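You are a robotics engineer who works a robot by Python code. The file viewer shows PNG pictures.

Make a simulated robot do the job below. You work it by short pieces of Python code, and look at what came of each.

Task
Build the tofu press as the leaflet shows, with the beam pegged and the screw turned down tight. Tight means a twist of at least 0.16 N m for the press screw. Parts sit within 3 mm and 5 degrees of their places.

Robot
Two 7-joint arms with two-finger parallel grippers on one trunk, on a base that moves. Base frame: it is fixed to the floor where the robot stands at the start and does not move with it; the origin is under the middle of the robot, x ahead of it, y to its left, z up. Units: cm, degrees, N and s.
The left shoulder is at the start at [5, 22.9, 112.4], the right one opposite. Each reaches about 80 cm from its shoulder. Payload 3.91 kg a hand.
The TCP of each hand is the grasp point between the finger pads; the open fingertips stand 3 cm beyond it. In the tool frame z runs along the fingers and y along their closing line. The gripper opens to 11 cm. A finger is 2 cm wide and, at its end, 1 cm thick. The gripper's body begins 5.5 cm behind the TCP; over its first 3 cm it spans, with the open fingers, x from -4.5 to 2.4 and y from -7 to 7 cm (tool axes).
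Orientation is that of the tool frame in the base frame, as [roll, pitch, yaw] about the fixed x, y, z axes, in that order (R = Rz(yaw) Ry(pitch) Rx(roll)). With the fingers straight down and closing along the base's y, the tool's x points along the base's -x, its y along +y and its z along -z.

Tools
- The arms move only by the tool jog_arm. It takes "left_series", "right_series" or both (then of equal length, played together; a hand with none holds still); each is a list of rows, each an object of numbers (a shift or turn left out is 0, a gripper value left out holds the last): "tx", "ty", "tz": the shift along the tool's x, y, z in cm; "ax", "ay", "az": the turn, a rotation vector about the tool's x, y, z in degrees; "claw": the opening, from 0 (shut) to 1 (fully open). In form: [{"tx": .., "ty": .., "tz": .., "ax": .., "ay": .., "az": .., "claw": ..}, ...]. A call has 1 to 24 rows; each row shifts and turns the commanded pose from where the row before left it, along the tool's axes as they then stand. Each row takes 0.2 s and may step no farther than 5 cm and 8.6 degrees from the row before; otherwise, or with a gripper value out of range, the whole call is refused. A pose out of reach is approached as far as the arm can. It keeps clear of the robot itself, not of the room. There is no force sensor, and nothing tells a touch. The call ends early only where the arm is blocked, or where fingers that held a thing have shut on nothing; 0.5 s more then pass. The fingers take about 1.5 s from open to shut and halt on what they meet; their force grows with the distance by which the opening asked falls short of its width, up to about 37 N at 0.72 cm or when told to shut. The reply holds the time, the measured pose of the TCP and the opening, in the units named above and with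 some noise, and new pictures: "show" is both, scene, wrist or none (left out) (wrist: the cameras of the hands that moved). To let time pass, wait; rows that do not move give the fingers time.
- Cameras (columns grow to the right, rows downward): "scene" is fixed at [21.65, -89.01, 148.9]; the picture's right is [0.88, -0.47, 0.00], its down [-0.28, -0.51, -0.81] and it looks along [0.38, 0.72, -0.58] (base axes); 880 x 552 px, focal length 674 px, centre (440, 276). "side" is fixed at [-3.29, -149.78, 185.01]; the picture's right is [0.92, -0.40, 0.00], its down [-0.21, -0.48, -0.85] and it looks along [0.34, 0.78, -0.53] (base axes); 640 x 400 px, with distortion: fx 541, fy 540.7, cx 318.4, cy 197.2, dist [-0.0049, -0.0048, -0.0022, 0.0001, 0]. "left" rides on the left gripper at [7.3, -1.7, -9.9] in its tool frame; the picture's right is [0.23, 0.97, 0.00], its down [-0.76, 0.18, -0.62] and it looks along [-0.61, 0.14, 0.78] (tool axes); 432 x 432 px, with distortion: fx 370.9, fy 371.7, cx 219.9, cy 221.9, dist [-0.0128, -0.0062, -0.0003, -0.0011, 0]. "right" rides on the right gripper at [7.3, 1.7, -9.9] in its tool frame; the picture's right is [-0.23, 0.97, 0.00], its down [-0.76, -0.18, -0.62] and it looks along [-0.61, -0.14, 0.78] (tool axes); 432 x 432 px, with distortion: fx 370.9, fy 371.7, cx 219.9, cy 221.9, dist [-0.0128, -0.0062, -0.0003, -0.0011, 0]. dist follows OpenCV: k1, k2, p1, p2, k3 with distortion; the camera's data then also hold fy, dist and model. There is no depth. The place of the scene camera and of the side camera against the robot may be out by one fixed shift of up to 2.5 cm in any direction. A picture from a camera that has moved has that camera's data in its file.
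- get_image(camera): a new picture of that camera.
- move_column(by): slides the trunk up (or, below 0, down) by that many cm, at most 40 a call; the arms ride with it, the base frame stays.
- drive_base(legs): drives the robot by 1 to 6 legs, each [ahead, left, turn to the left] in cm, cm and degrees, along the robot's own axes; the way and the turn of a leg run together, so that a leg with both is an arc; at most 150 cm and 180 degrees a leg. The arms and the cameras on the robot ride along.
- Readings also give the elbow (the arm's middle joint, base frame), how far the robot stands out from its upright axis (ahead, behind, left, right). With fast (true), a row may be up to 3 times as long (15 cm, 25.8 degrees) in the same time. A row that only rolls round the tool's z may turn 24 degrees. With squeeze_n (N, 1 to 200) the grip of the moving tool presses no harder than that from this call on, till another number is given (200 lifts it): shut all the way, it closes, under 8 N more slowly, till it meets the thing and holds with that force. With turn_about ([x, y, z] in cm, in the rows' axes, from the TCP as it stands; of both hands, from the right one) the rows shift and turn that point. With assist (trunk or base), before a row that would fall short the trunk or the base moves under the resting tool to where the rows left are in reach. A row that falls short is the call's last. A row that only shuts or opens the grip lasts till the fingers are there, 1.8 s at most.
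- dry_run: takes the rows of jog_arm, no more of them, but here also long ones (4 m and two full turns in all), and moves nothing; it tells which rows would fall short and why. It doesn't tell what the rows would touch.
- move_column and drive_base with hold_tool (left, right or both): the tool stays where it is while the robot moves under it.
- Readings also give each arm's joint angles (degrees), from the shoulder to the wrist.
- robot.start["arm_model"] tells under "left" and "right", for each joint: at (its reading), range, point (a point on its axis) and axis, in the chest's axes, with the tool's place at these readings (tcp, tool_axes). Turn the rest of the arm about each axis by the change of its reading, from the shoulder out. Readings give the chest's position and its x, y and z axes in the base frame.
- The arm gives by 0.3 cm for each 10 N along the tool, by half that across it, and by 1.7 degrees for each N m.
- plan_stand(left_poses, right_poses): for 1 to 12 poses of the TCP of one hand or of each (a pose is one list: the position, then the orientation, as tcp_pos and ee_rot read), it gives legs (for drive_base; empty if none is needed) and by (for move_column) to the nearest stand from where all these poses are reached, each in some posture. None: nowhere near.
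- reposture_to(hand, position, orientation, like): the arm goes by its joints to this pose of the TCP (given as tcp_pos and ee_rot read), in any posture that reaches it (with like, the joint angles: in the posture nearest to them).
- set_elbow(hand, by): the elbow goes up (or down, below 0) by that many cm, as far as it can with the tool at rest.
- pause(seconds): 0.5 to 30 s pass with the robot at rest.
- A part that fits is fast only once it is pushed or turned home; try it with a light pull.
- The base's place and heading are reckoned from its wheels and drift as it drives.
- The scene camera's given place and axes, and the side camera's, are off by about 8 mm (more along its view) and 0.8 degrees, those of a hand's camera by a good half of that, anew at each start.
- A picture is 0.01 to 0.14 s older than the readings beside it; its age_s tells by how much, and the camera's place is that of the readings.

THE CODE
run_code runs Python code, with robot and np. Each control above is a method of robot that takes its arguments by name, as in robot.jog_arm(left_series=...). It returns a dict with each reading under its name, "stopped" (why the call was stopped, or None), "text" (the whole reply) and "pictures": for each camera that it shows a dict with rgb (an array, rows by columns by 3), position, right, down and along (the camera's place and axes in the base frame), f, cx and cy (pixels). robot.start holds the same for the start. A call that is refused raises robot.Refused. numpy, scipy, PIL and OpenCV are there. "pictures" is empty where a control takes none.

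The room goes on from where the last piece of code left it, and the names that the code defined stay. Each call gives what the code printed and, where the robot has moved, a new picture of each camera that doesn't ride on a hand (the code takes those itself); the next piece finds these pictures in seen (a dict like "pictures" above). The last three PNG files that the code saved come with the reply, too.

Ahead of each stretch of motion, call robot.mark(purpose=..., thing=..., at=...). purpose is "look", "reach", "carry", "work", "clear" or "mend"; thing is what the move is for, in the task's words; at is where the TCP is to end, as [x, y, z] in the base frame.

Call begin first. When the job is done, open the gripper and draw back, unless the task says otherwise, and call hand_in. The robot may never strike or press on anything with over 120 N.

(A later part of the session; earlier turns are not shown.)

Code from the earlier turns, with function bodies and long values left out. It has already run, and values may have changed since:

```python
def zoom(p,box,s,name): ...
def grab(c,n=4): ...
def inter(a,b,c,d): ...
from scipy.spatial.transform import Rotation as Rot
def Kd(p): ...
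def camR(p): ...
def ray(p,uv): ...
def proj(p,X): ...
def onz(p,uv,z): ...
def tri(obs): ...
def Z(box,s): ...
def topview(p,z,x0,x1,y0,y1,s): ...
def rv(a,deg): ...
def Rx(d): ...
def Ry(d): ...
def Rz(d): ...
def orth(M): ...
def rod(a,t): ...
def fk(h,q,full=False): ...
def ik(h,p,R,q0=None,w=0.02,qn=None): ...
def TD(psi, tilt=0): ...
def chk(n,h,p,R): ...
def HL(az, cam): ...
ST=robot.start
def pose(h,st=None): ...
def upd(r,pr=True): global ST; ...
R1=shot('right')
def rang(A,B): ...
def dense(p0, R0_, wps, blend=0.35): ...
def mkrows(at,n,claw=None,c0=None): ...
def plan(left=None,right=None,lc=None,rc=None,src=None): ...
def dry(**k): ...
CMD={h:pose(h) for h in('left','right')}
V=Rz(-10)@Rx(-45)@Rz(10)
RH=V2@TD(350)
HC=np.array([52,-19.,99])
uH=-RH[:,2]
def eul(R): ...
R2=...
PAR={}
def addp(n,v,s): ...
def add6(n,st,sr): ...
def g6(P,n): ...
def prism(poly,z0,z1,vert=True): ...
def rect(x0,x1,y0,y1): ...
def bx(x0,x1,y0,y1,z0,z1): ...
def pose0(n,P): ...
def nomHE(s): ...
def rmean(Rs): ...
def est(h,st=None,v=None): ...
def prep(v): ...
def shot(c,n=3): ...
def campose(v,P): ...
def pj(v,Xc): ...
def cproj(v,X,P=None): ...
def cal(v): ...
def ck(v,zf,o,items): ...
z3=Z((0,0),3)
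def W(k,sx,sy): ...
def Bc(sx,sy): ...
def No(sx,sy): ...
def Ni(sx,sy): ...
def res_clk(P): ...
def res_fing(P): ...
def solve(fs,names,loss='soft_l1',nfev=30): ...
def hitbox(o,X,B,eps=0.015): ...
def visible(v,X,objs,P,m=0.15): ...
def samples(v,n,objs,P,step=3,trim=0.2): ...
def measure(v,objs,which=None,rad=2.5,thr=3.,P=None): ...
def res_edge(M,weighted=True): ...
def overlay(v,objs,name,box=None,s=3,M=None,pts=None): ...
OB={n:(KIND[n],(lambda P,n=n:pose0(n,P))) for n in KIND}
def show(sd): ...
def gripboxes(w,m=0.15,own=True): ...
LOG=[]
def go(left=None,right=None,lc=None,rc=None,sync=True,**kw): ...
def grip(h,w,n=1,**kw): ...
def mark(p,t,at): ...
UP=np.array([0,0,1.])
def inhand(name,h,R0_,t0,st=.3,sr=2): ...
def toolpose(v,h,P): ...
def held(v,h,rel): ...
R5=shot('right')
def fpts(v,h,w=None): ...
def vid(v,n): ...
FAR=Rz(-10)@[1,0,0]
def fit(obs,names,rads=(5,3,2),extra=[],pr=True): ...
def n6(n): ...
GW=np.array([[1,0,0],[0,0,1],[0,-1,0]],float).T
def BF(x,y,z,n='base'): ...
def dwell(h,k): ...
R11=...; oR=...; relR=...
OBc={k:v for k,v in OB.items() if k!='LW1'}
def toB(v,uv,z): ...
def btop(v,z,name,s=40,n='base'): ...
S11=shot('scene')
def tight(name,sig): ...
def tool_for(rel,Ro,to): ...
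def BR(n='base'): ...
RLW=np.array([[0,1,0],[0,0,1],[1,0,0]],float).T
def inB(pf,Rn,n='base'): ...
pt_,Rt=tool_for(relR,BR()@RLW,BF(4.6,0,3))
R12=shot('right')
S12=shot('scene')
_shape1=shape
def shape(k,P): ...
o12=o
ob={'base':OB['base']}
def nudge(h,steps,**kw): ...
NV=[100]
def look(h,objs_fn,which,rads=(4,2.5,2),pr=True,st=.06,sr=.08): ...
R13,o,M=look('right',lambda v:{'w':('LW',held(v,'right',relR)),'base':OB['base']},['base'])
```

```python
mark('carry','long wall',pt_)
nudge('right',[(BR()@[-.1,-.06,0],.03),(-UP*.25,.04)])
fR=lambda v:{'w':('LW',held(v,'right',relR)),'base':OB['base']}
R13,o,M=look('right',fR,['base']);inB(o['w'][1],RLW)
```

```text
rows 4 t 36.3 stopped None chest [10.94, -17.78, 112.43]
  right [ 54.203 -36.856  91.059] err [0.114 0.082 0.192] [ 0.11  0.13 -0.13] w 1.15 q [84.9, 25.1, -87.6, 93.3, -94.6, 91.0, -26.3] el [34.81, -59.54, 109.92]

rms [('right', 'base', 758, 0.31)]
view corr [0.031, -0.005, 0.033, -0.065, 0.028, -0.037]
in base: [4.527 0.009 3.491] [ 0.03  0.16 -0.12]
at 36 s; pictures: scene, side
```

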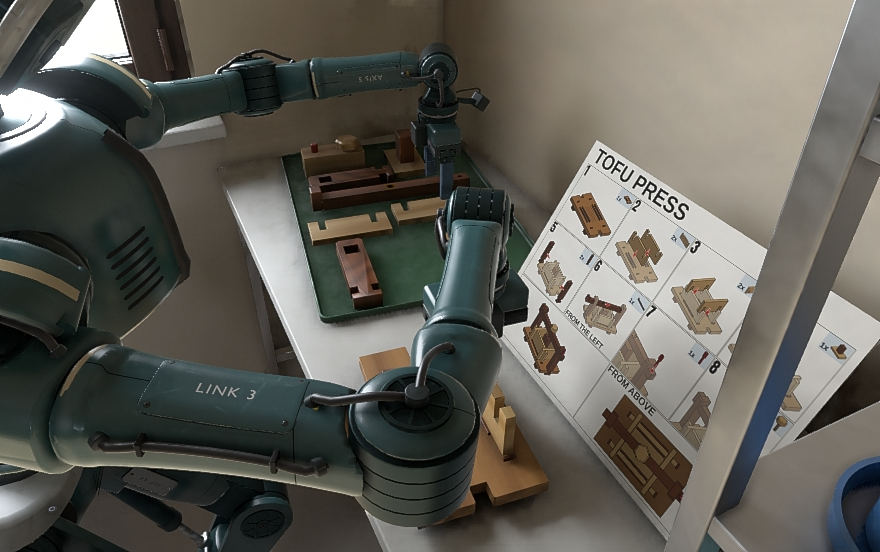

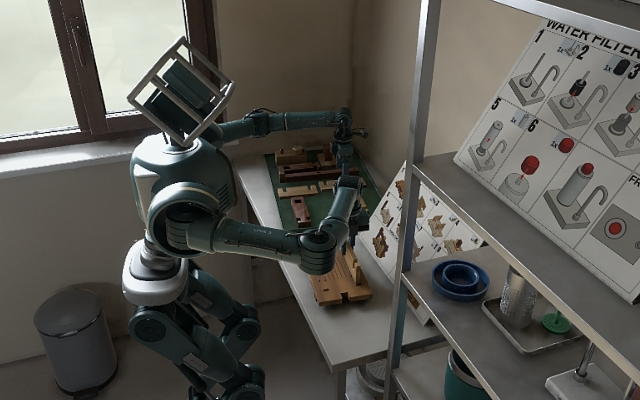

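```python
nudge('right',[(BR()@[.13,0,0],.012)])
R13,o,M=look('right',fR,['base']);inB(o['w'][1],RLW)
overlay(R13,o,'z1.png',(100,0,300,200),6)
```

```text
rows 5 t 37.7 stopped None chest [10.95, -17.78, 112.42]
  right [ 54.398 -36.865  90.844] err [ 0.182  0.097 -0.023] [ 0.08  0.16 -0.13] w 1.15 q [84.7, 24.9, -87.7, 92.9, -94.8, 90.9, -26.5] el [34.67, -59.65, 109.89]

rms [('right', 'base', 761, 0.28)]
view corr [-0.041, 0.007, -0.022, -0.074, 0.032, -0.009]
in base: [ 4.651 -0.034  3.224] [-0.04  0.19 -0.11]
at 38 s; pictures: scene, side, z1.png
```

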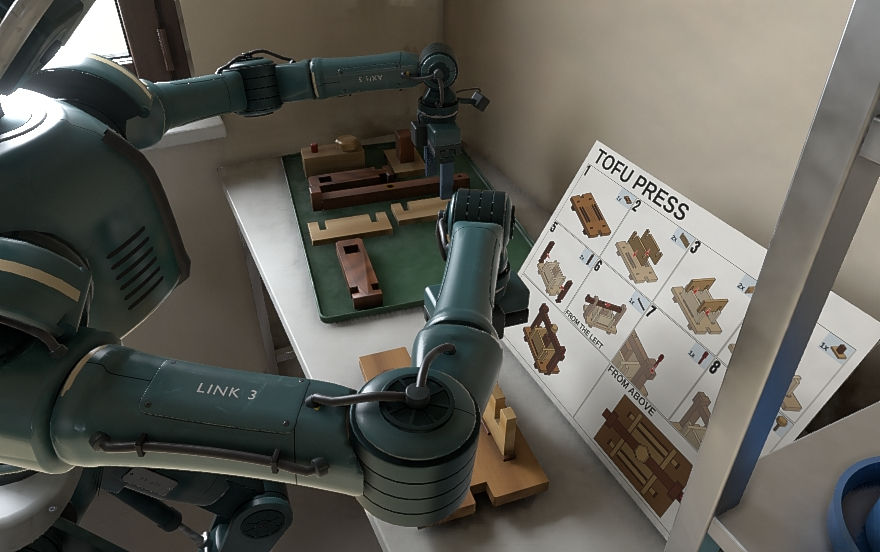

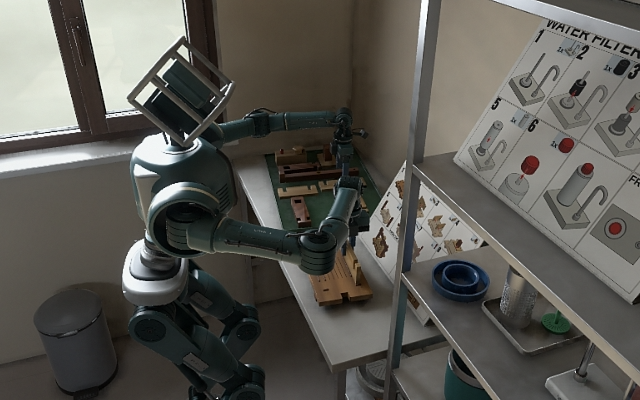

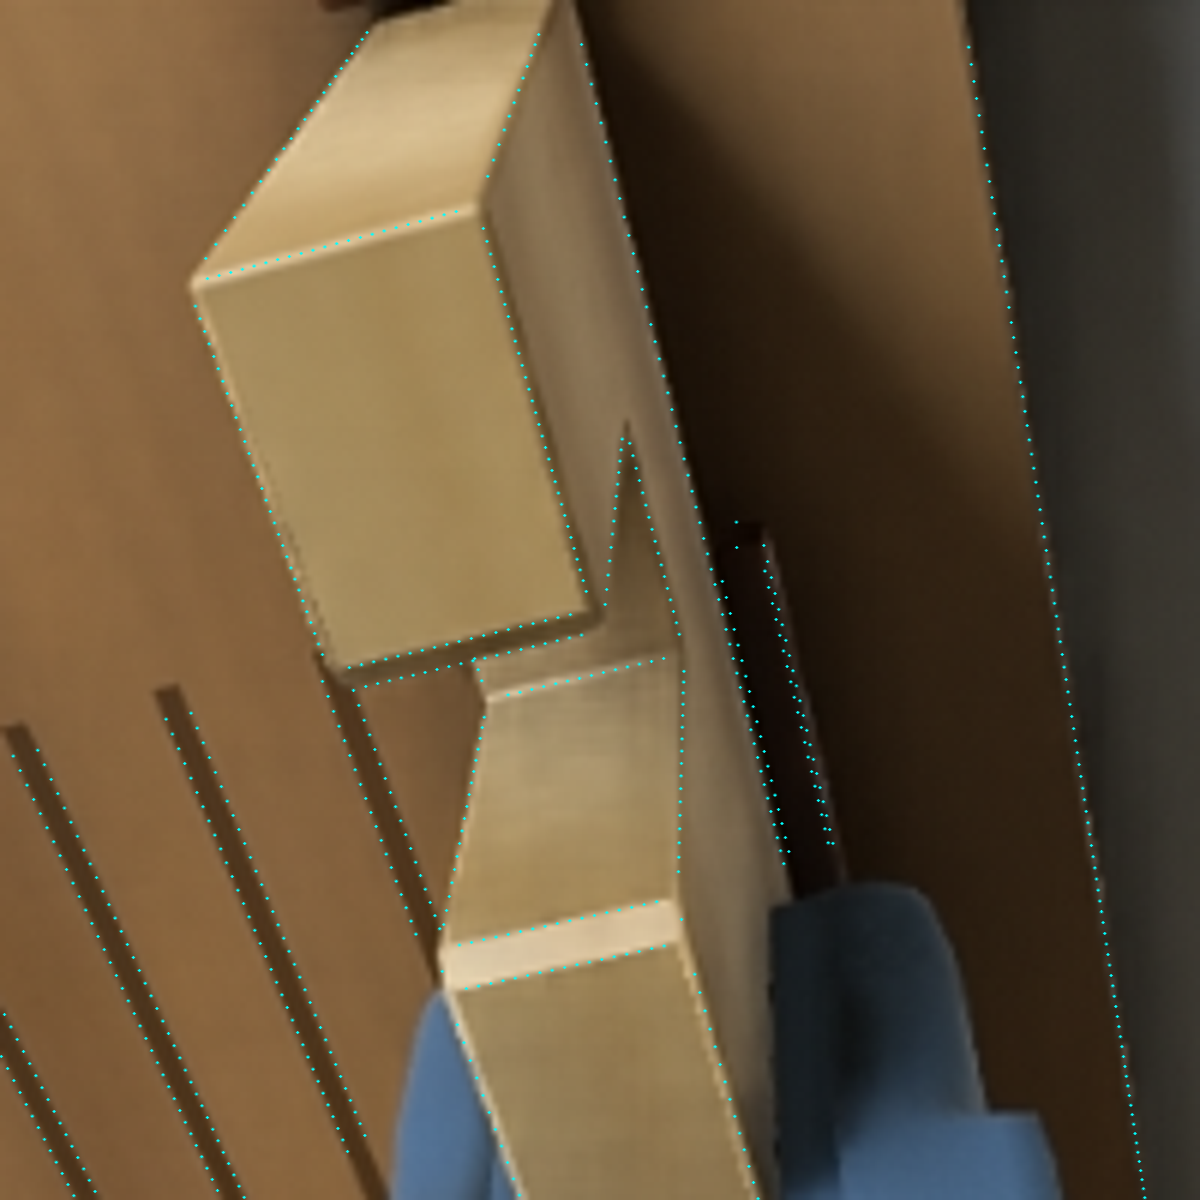

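```python
mark('work','long wall',pt_)
nudge('right',[(BR()@[-.04,.02,-.45],.04)])
R14,o,M=look('right',fR,['base']);inB(o['w'][1],RLW)
S14=shot('scene');overlay(S14,o,'z3.png',(460,360,570,520),7)
```

```text
rows 3 t 38.4 stopped None chest [10.91, -17.78, 112.43]
  right [ 54.344 -36.944  90.507] err [ 0.163 -0.009  0.089] [ 0.41  0.06 -0.13] w 1.15 q [84.3, 25.1, -87.8, 92.9, -95.0, 90.4, -26.6] el [34.62, -59.29, 109.57]

rms [('right', 'base', 760, 0.32)]
view corr [0.042, -0.007, 0.066, -0.075, 0.013, -0.015]
in base: [ 4.648 -0.017  2.979] [ 0.3   0.16 -0.14]
at 38 s; pictures: scene, side, z3.png
```

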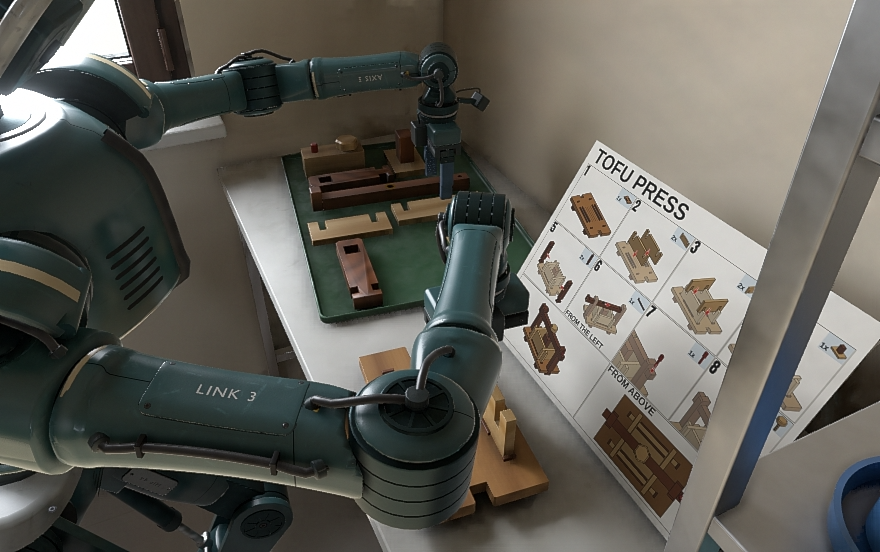

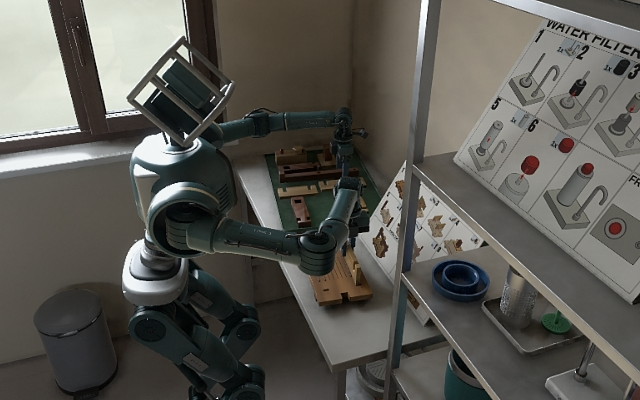

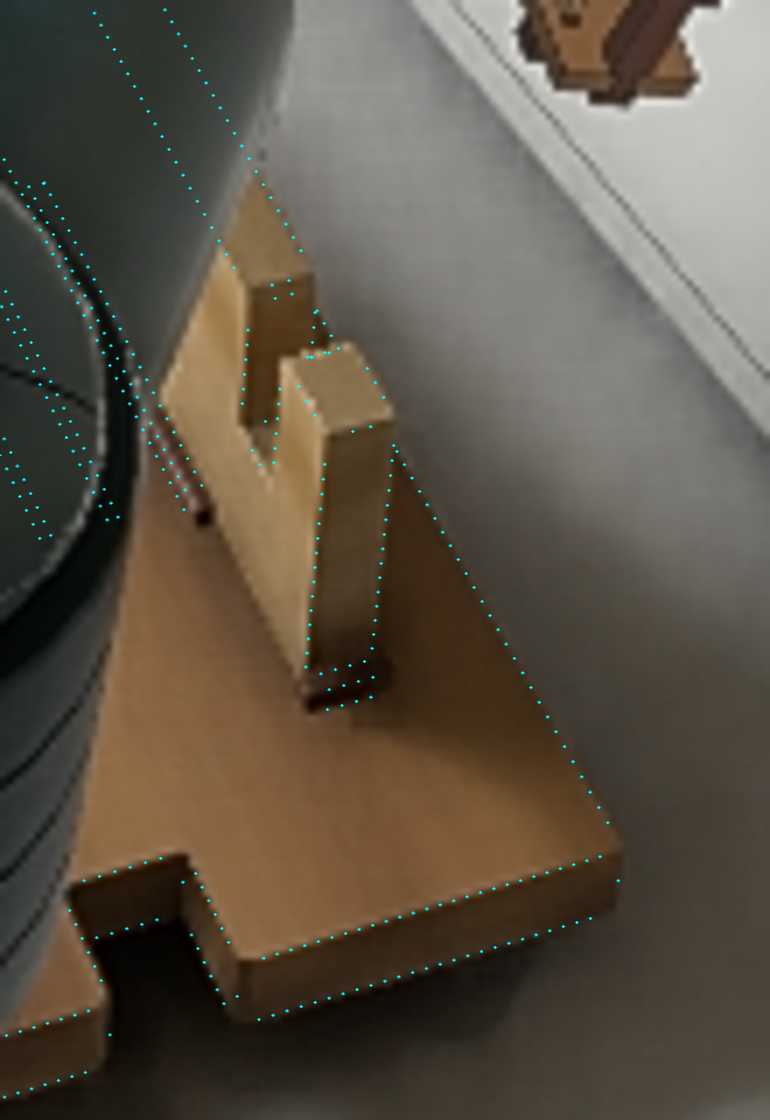

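```python
Rready=HC+uH*11
mark('clear','long wall',Rready)
grip('right',3.4)
p,R=est('right')
tw=pose0('LW2',PAR)[1];Rg=TD(180+PAR['LW2_a']);pg=np.r_[tw[:2],PAR['zt']+3.02]
mark('reach','long wall',pg)
go(right=[(p+UP*6,R,.6),(Rready,RH)],left=[(pg+UP*2,Rg,.3),(pg,Rg,.2)])
L15=shot('left');overlay(L15,OBc,'z1.png',s=2)
```

```text
grip right t 39.2 None w 3.44 moved [-0.001  0.052 -0.18 ] [-0.48  0.23 -0.03]
rows 15 t 42.7 stopped None chest [10.94, -17.77, 112.42]
  left [74.351  7.263 85.462] err [-0.055 -0.077  0.054] [-0.12  0.37 -0.25] w 8.2 q [67.6, 49.5, -65.9, 65.1, -105.5, 90.2, 14.7] el [47.05, 19.65, 105.13]
  right [ 50.495 -26.582 106.956] err [-0.154  0.078  0.178] [-0.07 -0.49  0.19] w 3.44 q [79.2, 31.3, -61.9, 107.9, -76.9, 71.6, -110.7] el [32.23, -62.23, 108.36]
at 43 s; pictures: scene, side, z1.png
```

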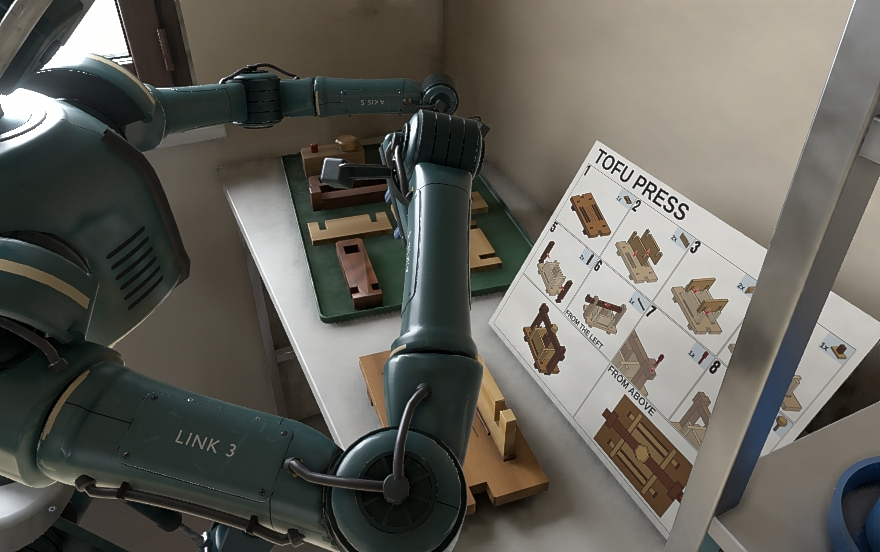

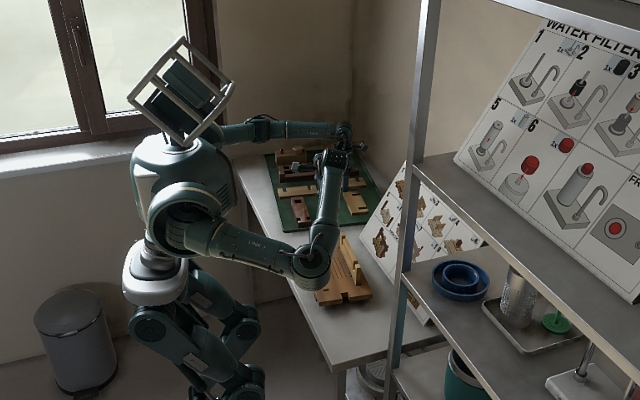

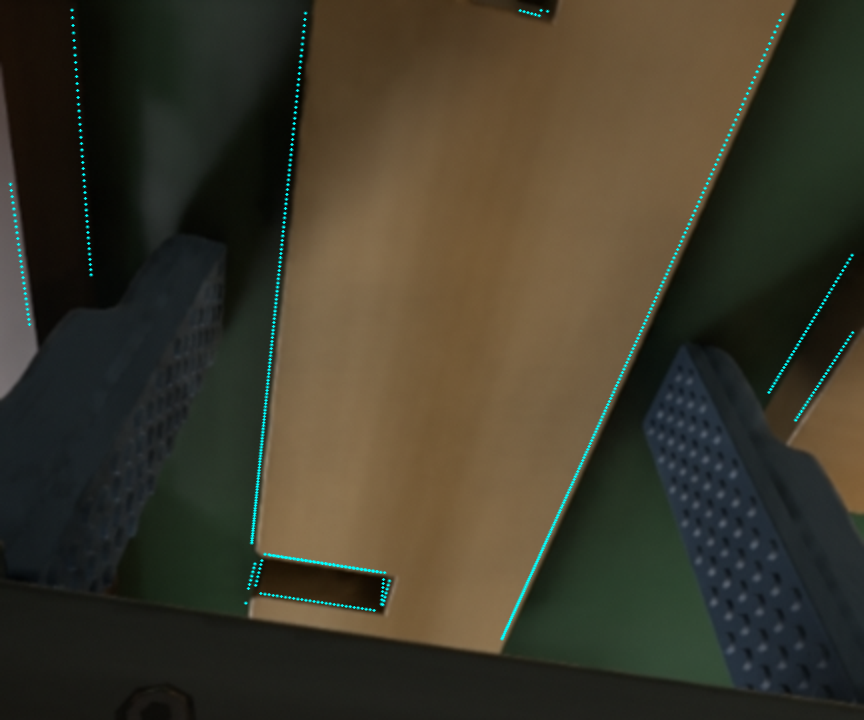

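```python
grip('left',0)
assert 5.7<ST['left_width']<6.1
LB=V@TD(-10)
p,R=est('left');pL=HC+2.6*FAR-LB@np.array([0,0,2.45])
Rm=Rz(-10)@Rx(-15)@Rz(10)@TD(80);pm=np.array([65,-3,97.])
Lw=[(p+UP*2,R,.2),(p+UP*5.5,R,.45),(pm,Rm),(pL,LB)]
r=dry(left=Lw)
if 'every row is in reach' in r:
    mark('carry','long wall',pL)
    go(left=Lw,lc=0)
    L16=shot('left');R16=shot('right')
    relL=inhand('hL2','left',np.diag([1.,-1,-1]),[0,0,2.45]);tight('hL2',[.2,.02,.1,.1,.5,.1])
    oL={'w':('LW',held(L16,'left',relL))};oR={'w':('LW',held(R16,'left',relL))}
    M=fit([(L16,oL,['w']),(R16,oR,['w'])],n6('hL2')+vid(R16,'R16'))
    overlay(L16,oL,'z1.png',s=2,M=M);overlay(R16,oR,'z2.png',s=2,M=M)
```

```text
grip left t 43.8 None w 5.89 moved [0.006 0.014 0.037] [-0.03 -0.05  0.06]
rows [27]
every row is in reach
rows 27 t 50.4 stopped None chest [10.94, -17.78, 112.39]
  left [ 55.003 -17.859 100.512] err [ 0.142 -0.114 -0.22 ] [ 0.16 -0.24  0.06] w 5.89 q [60.5, 51.8, -50.3, 114.4, -78.5, 71.9, -120.1] el [45.4, 20.82, 103.31]
hL2_0=0.06±0.00, hL2_1=0.02±0.00, hL2_2=0.05±0.01, hL2_3=0.05±0.07, hL2_4=0.18±0.05, hL2_5=-0.13±0.04
rms [('left', 'w', 229, 0.35), ('right', 'w', 181, 0.31)]
at 50 s; pictures: scene, side, z1.png, z2.png
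```

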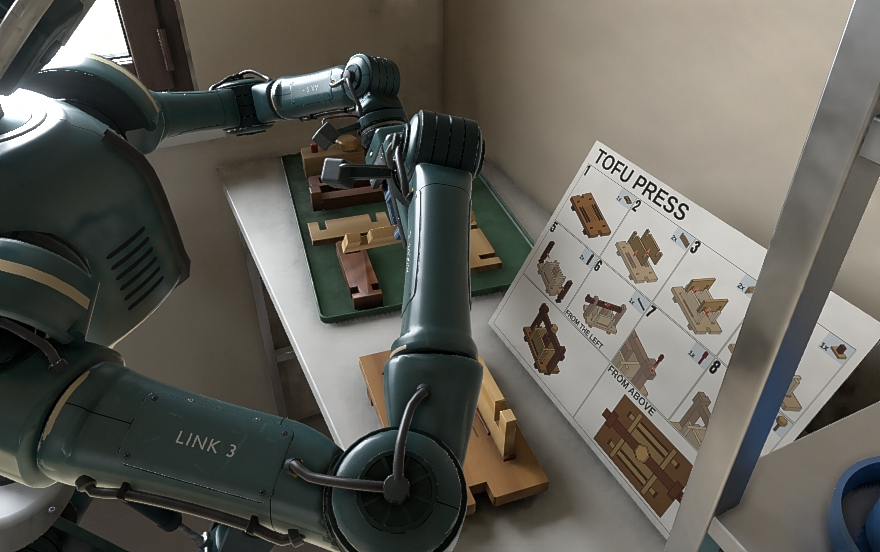

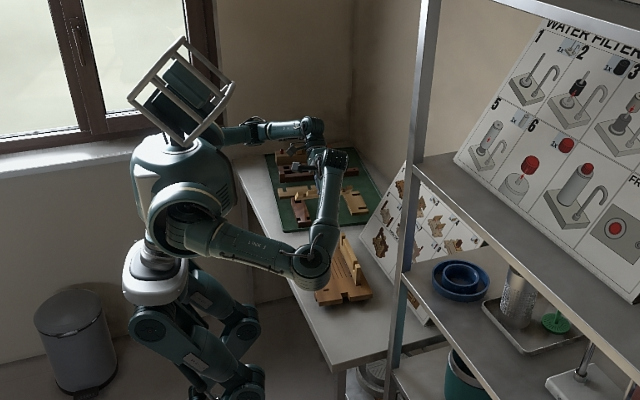

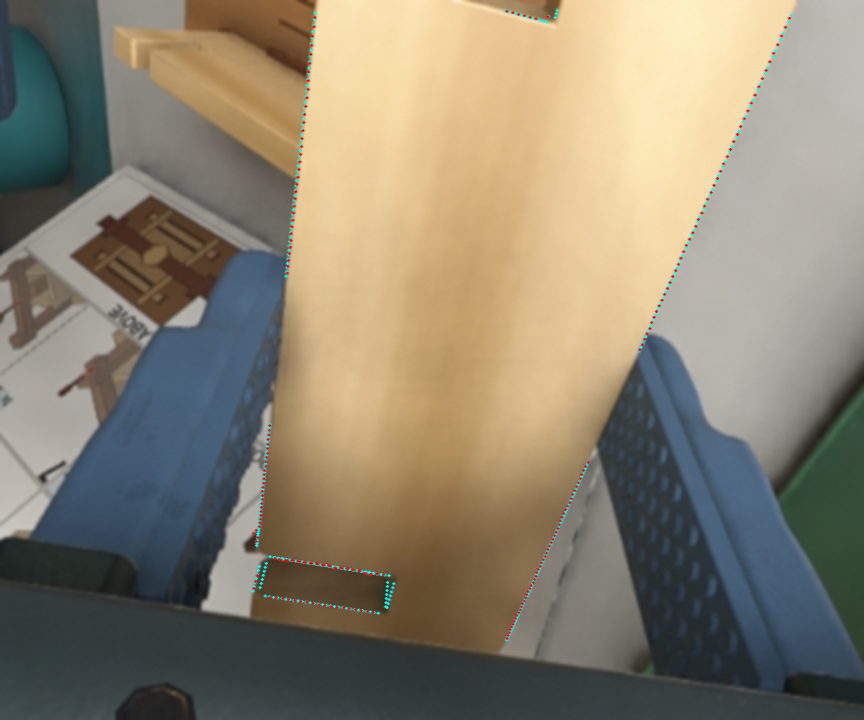

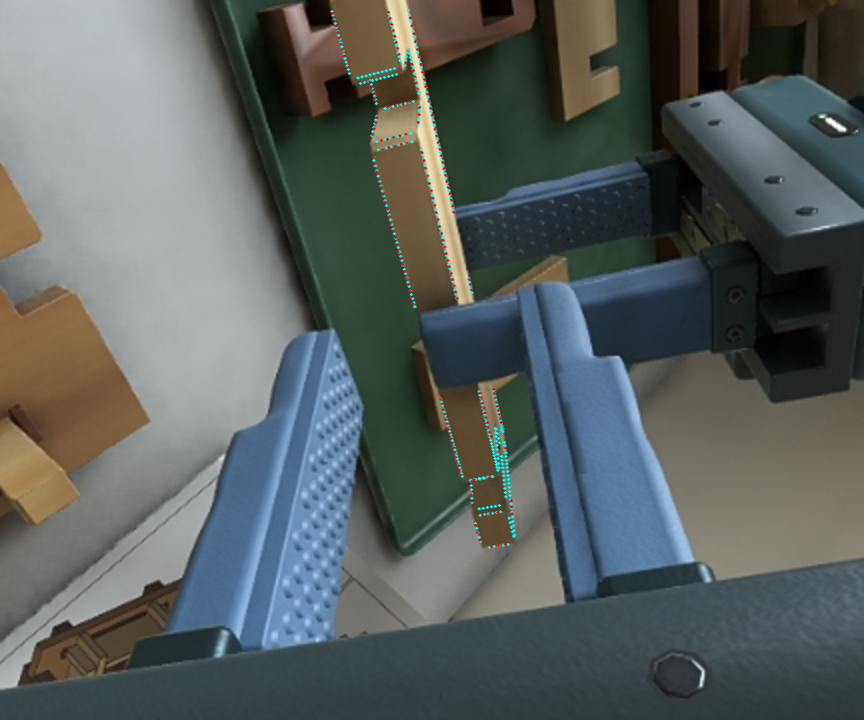

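```python
def take(v,relL,G,off,name,thing):
    Rw,tw=held(v,'left',relL)(PAR);Rr=Rw@G;p=tw+Rw@np.array(off,float)
    mark('reach',thing,p)
    go(right=[(p-Rr[:,2]*5.5,Rr,.6),(p,Rr,.4)],rc=3.4)
    vr=shot('right');p,R=vr['tool']['right'];Rw,tw=held(vr,'left',relL)(PAR)
    t=R.T@(tw-p);a=np.degrees(Rot.from_matrix(R.T@Rw@G).as_rotvec());print('in right hand',t,a)
    assert abs(t[1])<.35
    grip('right',0);assert 0.9<ST['right_width']<1.3
    grip('left',8.2)
    rel=inhand(name,'right',Ry(a[1])@G.T,[t[0],0,t[2]]);tight(name,[.05,.005,.03,.03,.1,.03]);return rel
def placed(x,y,z,Rn,n='base'):
    def pf(P):
        R,t=pose0(n,P);return R@Rn,t+R@np.array([x,y,z],float)
    return pf
def boxdist(X,B): return np.min([np.linalg.norm(np.maximum(np.maximum(lo-X,X-hi),0),axis=1) for lo,hi in B],0)
def boxpts(B,step=1.0):
    out=[]
    for lo,hi in B:
        g=np.meshgrid(*[np.linspace(lo[i],hi[i],max(2,int((hi[i]-lo[i])/step)+1)) for i in range(3)]);X=np.stack(g,-1).reshape(-1,3)
        out.append(X[(np.isclose(X,lo)|np.isclose(X,hi)).any(1)])
    return np.concatenate(out)
def clearance(h,wps,objs,kind=None,rel=None,w=None,src=None):
    at,T=dense(*(src or est(h)),wps);G=boxpts(gripboxes(ST[h+'_width'] if w is None else w,0,False));sets={'hand':G}
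    if kind: a,b=rel(PAR);sets['part']=boxpts(shape(kind,PAR)[1])@a.T+b
    for s,X in sets.items():
        out={}
        for n,(k,pf) in objs.items():
            R,t=pf(PAR);B=shape(k,PAR)[1];d=[]
            for u in np.linspace(0,1,41):
                p,Rt=at(u);d.append(boxdist((X@Rt.T+p-t)@R,B).min())
            if min(d)<4: out[n]=(round(float(min(d)),2),round(int(np.argmin(d))/40,2))
        print('clear',h,s,out,'lowest',round(min((X@at(u)[1].T+at(u)[0])[:,2].min() for u in np.linspace(0,1,41)),2))
AS={'base':OB['base'],'lw1':('LW',placed(4.6,0,3,RLW))}
relR=take(L16,relL,GW,[2.6,2.5,0],'hR2','long wall')
pt_,Rt=tool_for(relR,BR()@RLW,BF(-4.6,0,3))
pl_,Rl_=est('left');tw=pose0('EW1',PAR)[1];Rg=TD(180+PAR['EW1_a']);pg=np.r_[tw[:2],PAR['zt']+3.02]
Lw=[(pl_-Rl_[:,2]*5,Rl_,.6),(pg+UP*5,Rg,.7)]
Rw_=[dwell('right',2),(pt_+UP*7,Rt),(pt_+UP*1.0,Rt,.4)]
clearance('right',Rw_,AS,'LW',relR)
r=dry(left=Lw,right=Rw_)
```

```text
rows 5 t 51.8 stopped None chest [10.94, -17.78, 112.45]
  right [ 51.864 -20.929 100.64 ] err [ 0.075 -0.009  0.132] [-0.06  0.14  0.07] w 3.44 q [75.0, 23.6, -69.7, 105.0, -86.2, 63.9, -108.7] el [34.64, -59.01, 105.73]
in right hand [-2.483 -0.061  2.688] [-0.06  -0.092 -0.049]
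grip right t 52.6 None w 1.14 moved [ 0.008 -0.005 -0.039] [-0.06 -0.01 -0.  ]
grip left t 53.4 None w 8.18 moved [0. 0. 0.] [0. 0. 0.]
clear right hand {'base': (3.2, 1.0)} lowest 88.86
clear right part {'base': (0.52, 1.0), 'lw1': (0.54, 0.53)} lowest 86.16
rows [19, 19]
every row is in reach
at 53 s; pictures: scene, side
```

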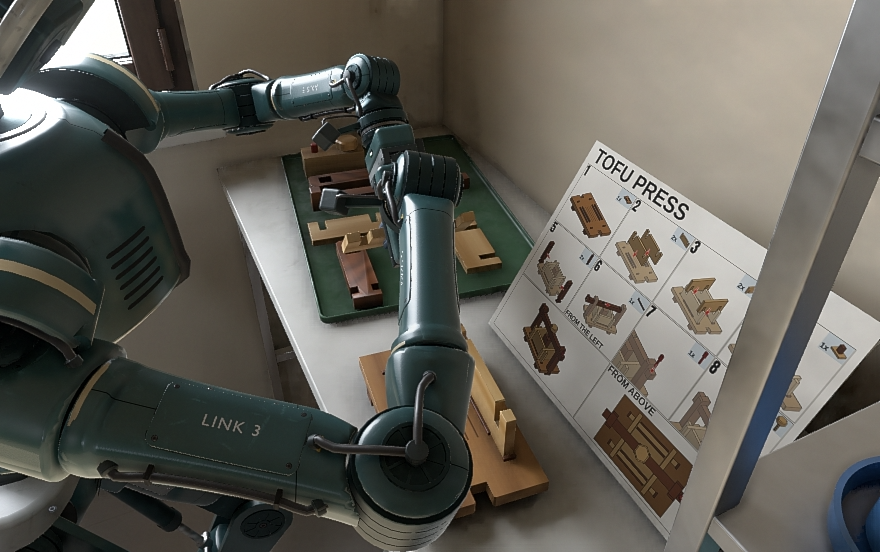

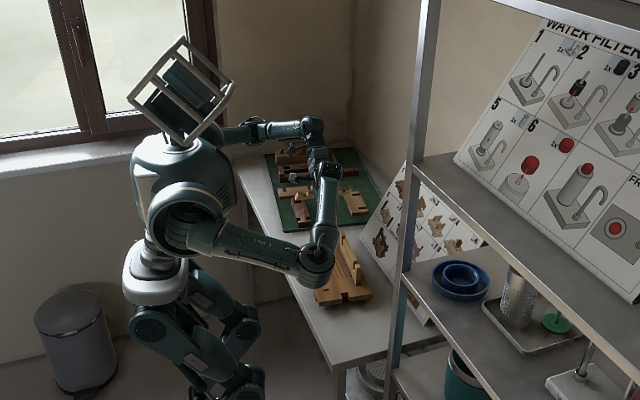

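```python
Rw_=[dwell('right',2),(pt_+UP*10,Rt),(pt_+UP*2,Rt,.7),(pt_+UP*.9,Rt,.15)]
clearance('right',Rw_,AS,'LW',relR)
mark('carry','long wall',pt_)
go(left=Lw,right=Rw_)
fR=lambda v:dict(AS,w=('LW',held(v,'right',relR)))
R17,o,M=look('right',fR,['base'],rads=(6,3,2),st=.12,sr=.12);M+=fit([(R17,o,['w'])],n6('hR2'),rads=(4,2));inB(o['w'][1],RLW)
overlay(R17,o,'z1.png',M=M)
```

```text
clear right hand {'base': (3.1, 1.0)} lowest 88.76
clear right part {'base': (0.42, 1.0), 'lw1': (2.3, 0.47)} lowest 86.06
rows 19 t 57.6 stopped None chest [10.87, -17.72, 112.55]
  left [72.83  -6.07  90.461] err [-0.099  0.093  0.053] [-0.17  0.13  0.07] w 8.18 q [74.1, 37.5, -67.7, 70.5, -105.9, 97.2, -58.3] el [50.16, 13.48, 106.22]
  right [ 45.214 -35.249  91.578] err [-0.061  0.062 -0.18 ] [0.31 0.23 0.13] w 1.13 q [83.7, 32.1, -86.9, 115.4, -94.6, 91.8, -11.7] el [31.92, -62.42, 109.84]

rms [('right', 'base', 722, 0.5)]
view corr [0.08, 0.359, -0.064, -0.082, -0.033, 0.003]
hR2_0=-0.03±0.00, hR2_1=-0.01±0.00, hR2_2=-0.10±0.01, hR2_3=-0.11±0.05, hR2_4=0.31±0.08, hR2_5=-0.02±0.03
rms [('right', 'w', 218, 0.37)]
in base: [-4.639  0.416  3.753] [0.45 0.12 0.15]
at 58 s; pictures: scene, side, z1.png
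```

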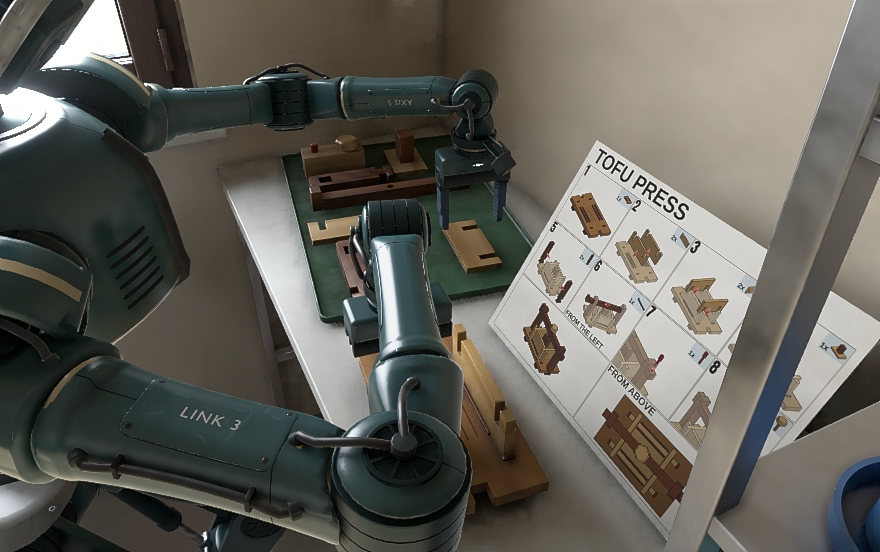

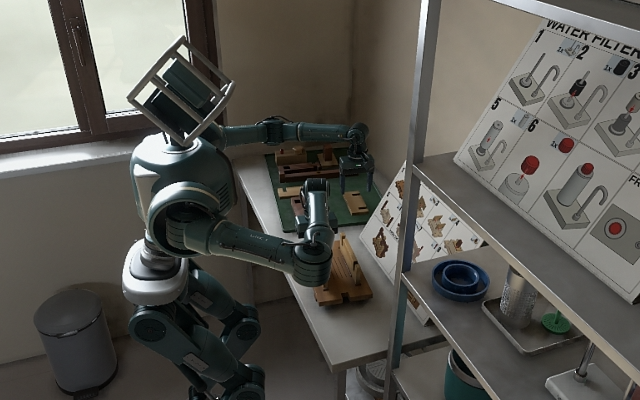

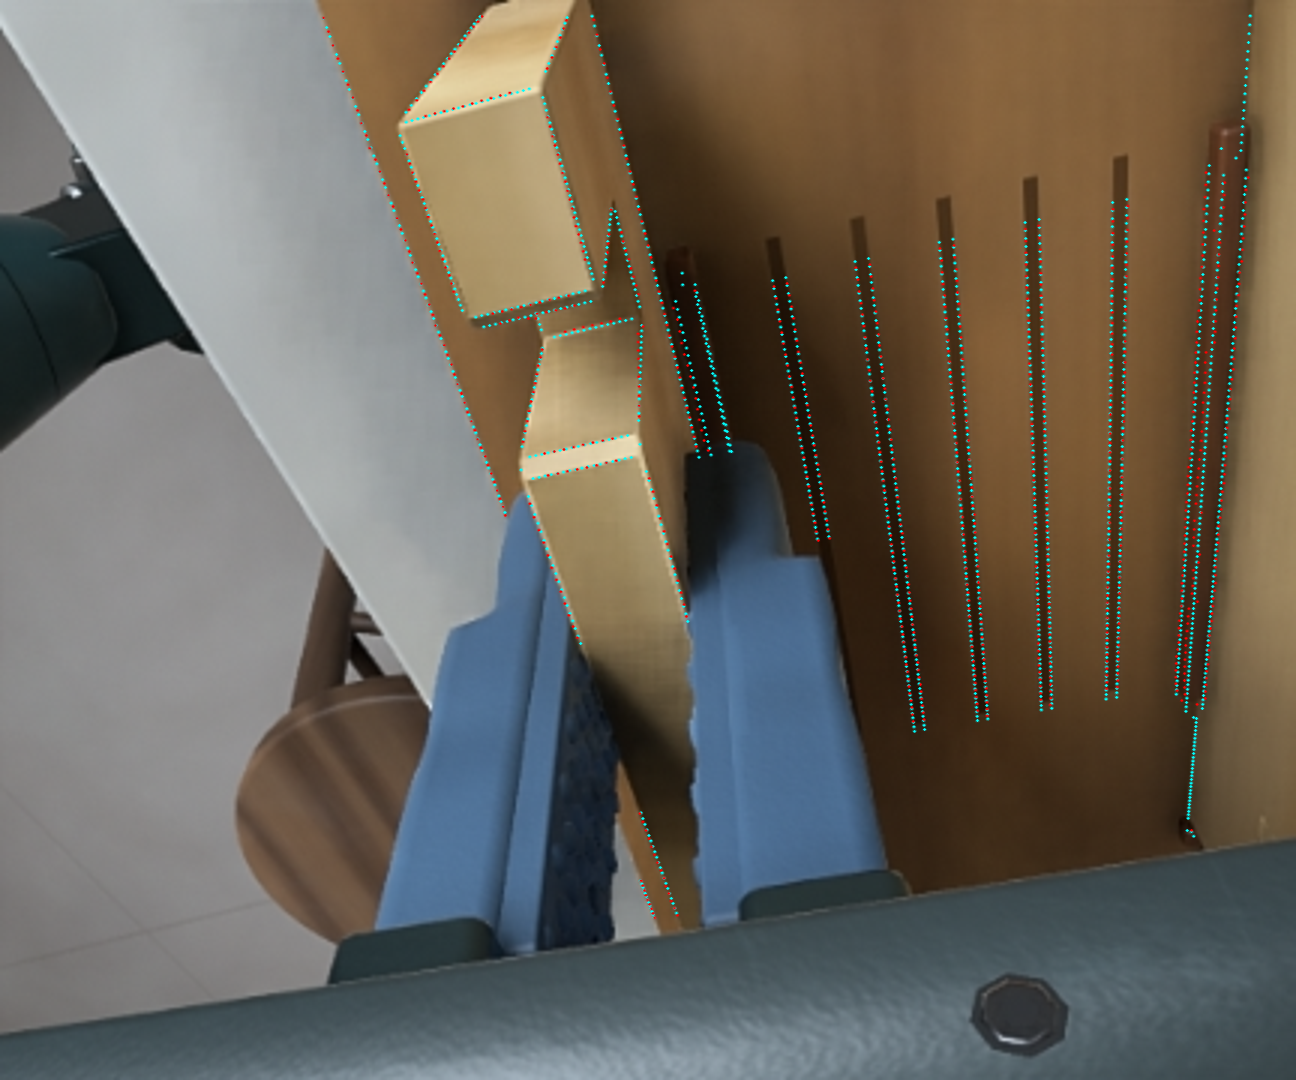

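```python
def samples(v,n,objs,P,step=3,trim=0.2):
    k,pf=objs[n];E=shape(k,P)[0];R,t=pf(P);Ew=E@R.T+t;Rc,pc=campose(v,P);I=[];S=[]
    for i in range(len(E)):
        l=np.linalg.norm(E[i,1]-E[i,0]);dep=(Ew[i]-pc)@Rc[:,2]
        if dep.max()<2: continue
        if k=='base' and abs(E[i,0,2]-0.02)<1e-9 and l<0.3:
            I+=[i]*4;S+=[.5]*4;continue
        lp=600 if dep.min()<2 else min(np.linalg.norm(np.diff(pj(v,(Ew[i]-pc)@Rc),axis=0)),900)
        e=max(trim/max(l,1e-3),2.5/max(lp,1e-3))
        if e>0.48: continue
        m=max(1,int(lp*(1-2*e)/step));s=e+(np.arange(m)+.5)/m*(1-2*e);I+=[i]*m;S+=list(s)
    I=np.array(I,int);S=np.array(S);X=Ew[I,0]*(1-S[:,None])+Ew[I,1]*S[:,None]
    ok=visible(v,X,objs,P) if len(X) else np.zeros(0,bool)
    I,S,X=I[ok],S[ok],X[ok];uv=cproj(v,X,P);d=cproj(v,X+(Ew[I,1]-Ew[I,0])*1e-3,P)-uv;d/=np.linalg.norm(d,axis=1)[:,None]+1e-12
    return I,S,uv,d
add6(R17['id']+'_',.1,.1)
M=fit([(R17,o,['base'])],n6(R17['id']),rads=(5,3,2));print([round(PAR[k],3) for k in n6(R17['id'])]);inB(o['w'][1],RLW)
overlay(R17,o,'z1.png',M=M)
o14={'w':('LW',held(R14,'right',lambda P:(g6(P,'hR1_')[0]@GW.T,np.array([-2.62,0,2.5])+g6(P,'hR1_')[1]))),'base':OB['base']}
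M=fit([(R14,o14,['base'])],n6(R14['id']),rads=(5,3,2));print([round(PAR[k],3) for k in n6(R14['id'])]);inB(o14['w'][1],RLW)
R18,o,M=look('right',fR,['base'],rads=(5,3,2),st=.1,sr=.1);inB(o['w'][1],RLW)
```

```text
rms [('right', 'base', 784, 0.51)]
[0.008, -0.042, -0.065, 0.018, -0.048, 0.002]
in base: [-4.638  0.012  3.748] [0.56 0.13 0.15]

rms [('right', 'base', 780, 0.3)]
[0.037, -0.052, 0.053, -0.027, 0.072, -0.002]
in base: [ 4.649 -0.06   2.964] [ 0.33  0.23 -0.13]

rms [('right', 'base', 784, 0.51)]
view corr [0.007, -0.044, -0.065, 0.021, -0.053, 0.005]
in base: [-4.638  0.011  3.747] [0.56 0.12 0.16]
at 58 s; pictures: z1.png
```

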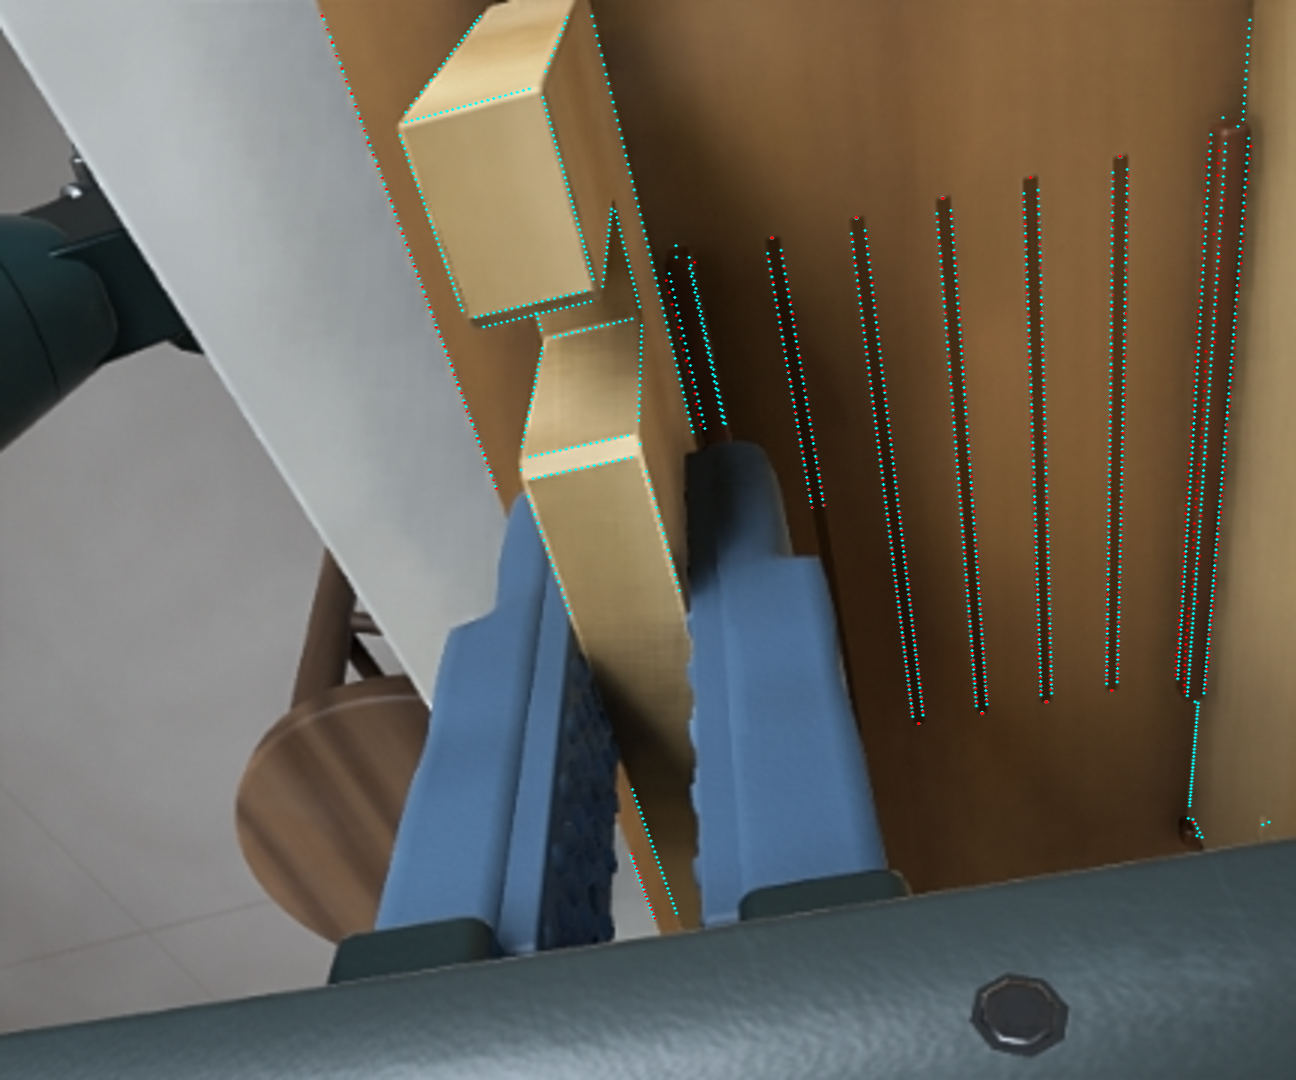

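```python
def settle(s=.6): upd(robot.pause(seconds=s),False);print('chest',ST['chest position'])
def errB(pf,Rn,tgt,n='base'):
    R,t=pf(PAR);Rb,tb=pose0(n,PAR);return Rb.T@(t-tb)-tgt,np.degrees(Rot.from_matrix(Rb.T@R@Rn.T).as_rotvec())
settle()
R18,o,M=look('right',fR,['base'],rads=(5,3,2),st=.1,sr=.1);inB(o['w'][1],RLW)
e,a=errB(o['w'][1],RLW,[-4.6,0,3])
def rB(a): return Rot.from_rotvec(np.radians(BR()@np.array(a,float))).as_matrix()
dR=rB([-(a[0]-.25),-a[1],-a[2]]);lev=o['w'][1](PAR)[1]-est('right')[0]
d=BR()@[-e[0],-e[1],.58-e[2]]-(dR@lev-lev)
nudge('right',[(d,.03,dR),(-UP*.33,.04)])
R19,o,M=look('right',fR,['base'],rads=(5,3,2),st=.1,sr=.1);inB(o['w'][1],RLW)
```

```text
chest [10.86, -17.72, 112.55]

rms [('right', 'base', 784, 0.52)]
view corr [0.011, -0.044, -0.066, 0.034, -0.048, 0.008]
in base: [-4.643  0.009  3.761] [0.57 0.13 0.16]
rows 4 t 59.3 stopped None chest [10.83, -17.69, 112.56]
  right [ 45.243 -35.243  91.215] err [-0.076  0.071 -0.017] [-0.03  0.07 -0.2 ] w 1.13 q [83.5, 31.8, -87.4, 115.4, -95.5, 91.8, -10.8] el [32.41, -62.22, 109.5]

rms [('right', 'base', 773, 0.5)]
view corr [-0.021, -0.041, -0.023, 0.102, -0.168, -0.008]
in base: [-4.638  0.036  3.469] [ 0.06 -0.32 -0.37]
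at 59 s; pictures: scene, side
```

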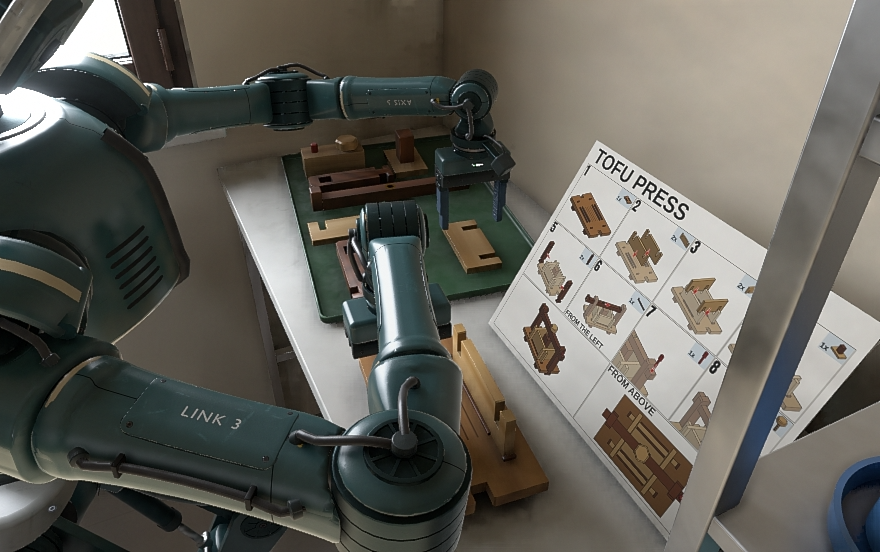

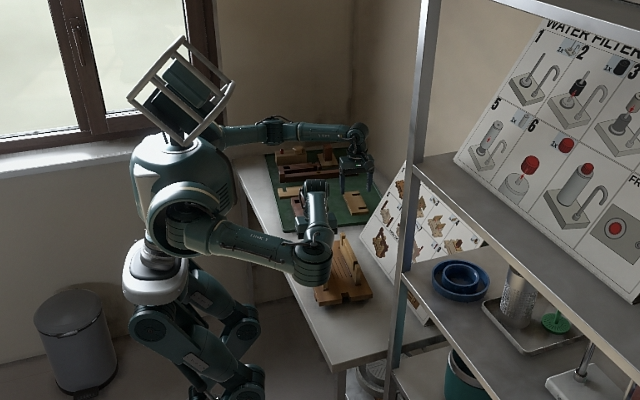

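```python
nudge('right',[(BR()@[.09,0,0],.008,rB([0,0,.15]))])
R19,o,M=look('right',fR,['base'],rads=(5,3,2),st=.1,sr=.1);inB(o['w'][1],RLW)
e,a=errB(o['w'][1],RLW,[-4.6,0,3])
if e[2]<.37:
    mark('work','long wall',pt_)
    nudge('right',[(BR()@[-e[0]*.5,-e[1]*.5,-e[2]-.15],.04)])
    R19,o,M=look('right',fR,['base'],rads=(5,3,2),st=.1,sr=.1);inB(o['w'][1],RLW)
overlay(R19,o,'z1.png',s=2)
```

```text
rows 7 t 60.8 stopped None chest [10.86, -17.72, 112.55]
  right [ 45.189 -35.26   90.961] err [-0.218  0.071 -0.271] [ 0.34 -0.03 -0.3 ] w 1.13 q [83.2, 32.1, -87.4, 115.4, -95.7, 91.4, -11.2] el [32.18, -62.24, 109.19]

rms [('right', 'base', 773, 0.49)]
view corr [0.053, -0.078, -0.007, 0.117, -0.177, 0.057]
in base: [-4.591 -0.008  3.217] [ 0.47 -0.33 -0.26]
rows 3 t 61.6 stopped None chest [10.85, -17.71, 112.56]
  right [ 45.332 -35.174  90.74 ] err [-0.071  0.152 -0.125] [ 0.33 -0.03 -0.29] w 1.13 q [82.9, 31.9, -87.6, 115.2, -96.1, 91.2, -11.2] el [32.17, -62.45, 109.38]

rms [('right', 'base', 767, 0.51)]
view corr [-0.077, -0.109, -0.047, 0.152, -0.121, 0.2]
in base: [-4.575  0.046  2.993] [ 0.48 -0.31 -0.11]
at 62 s; pictures: scene, side, z1.png
```

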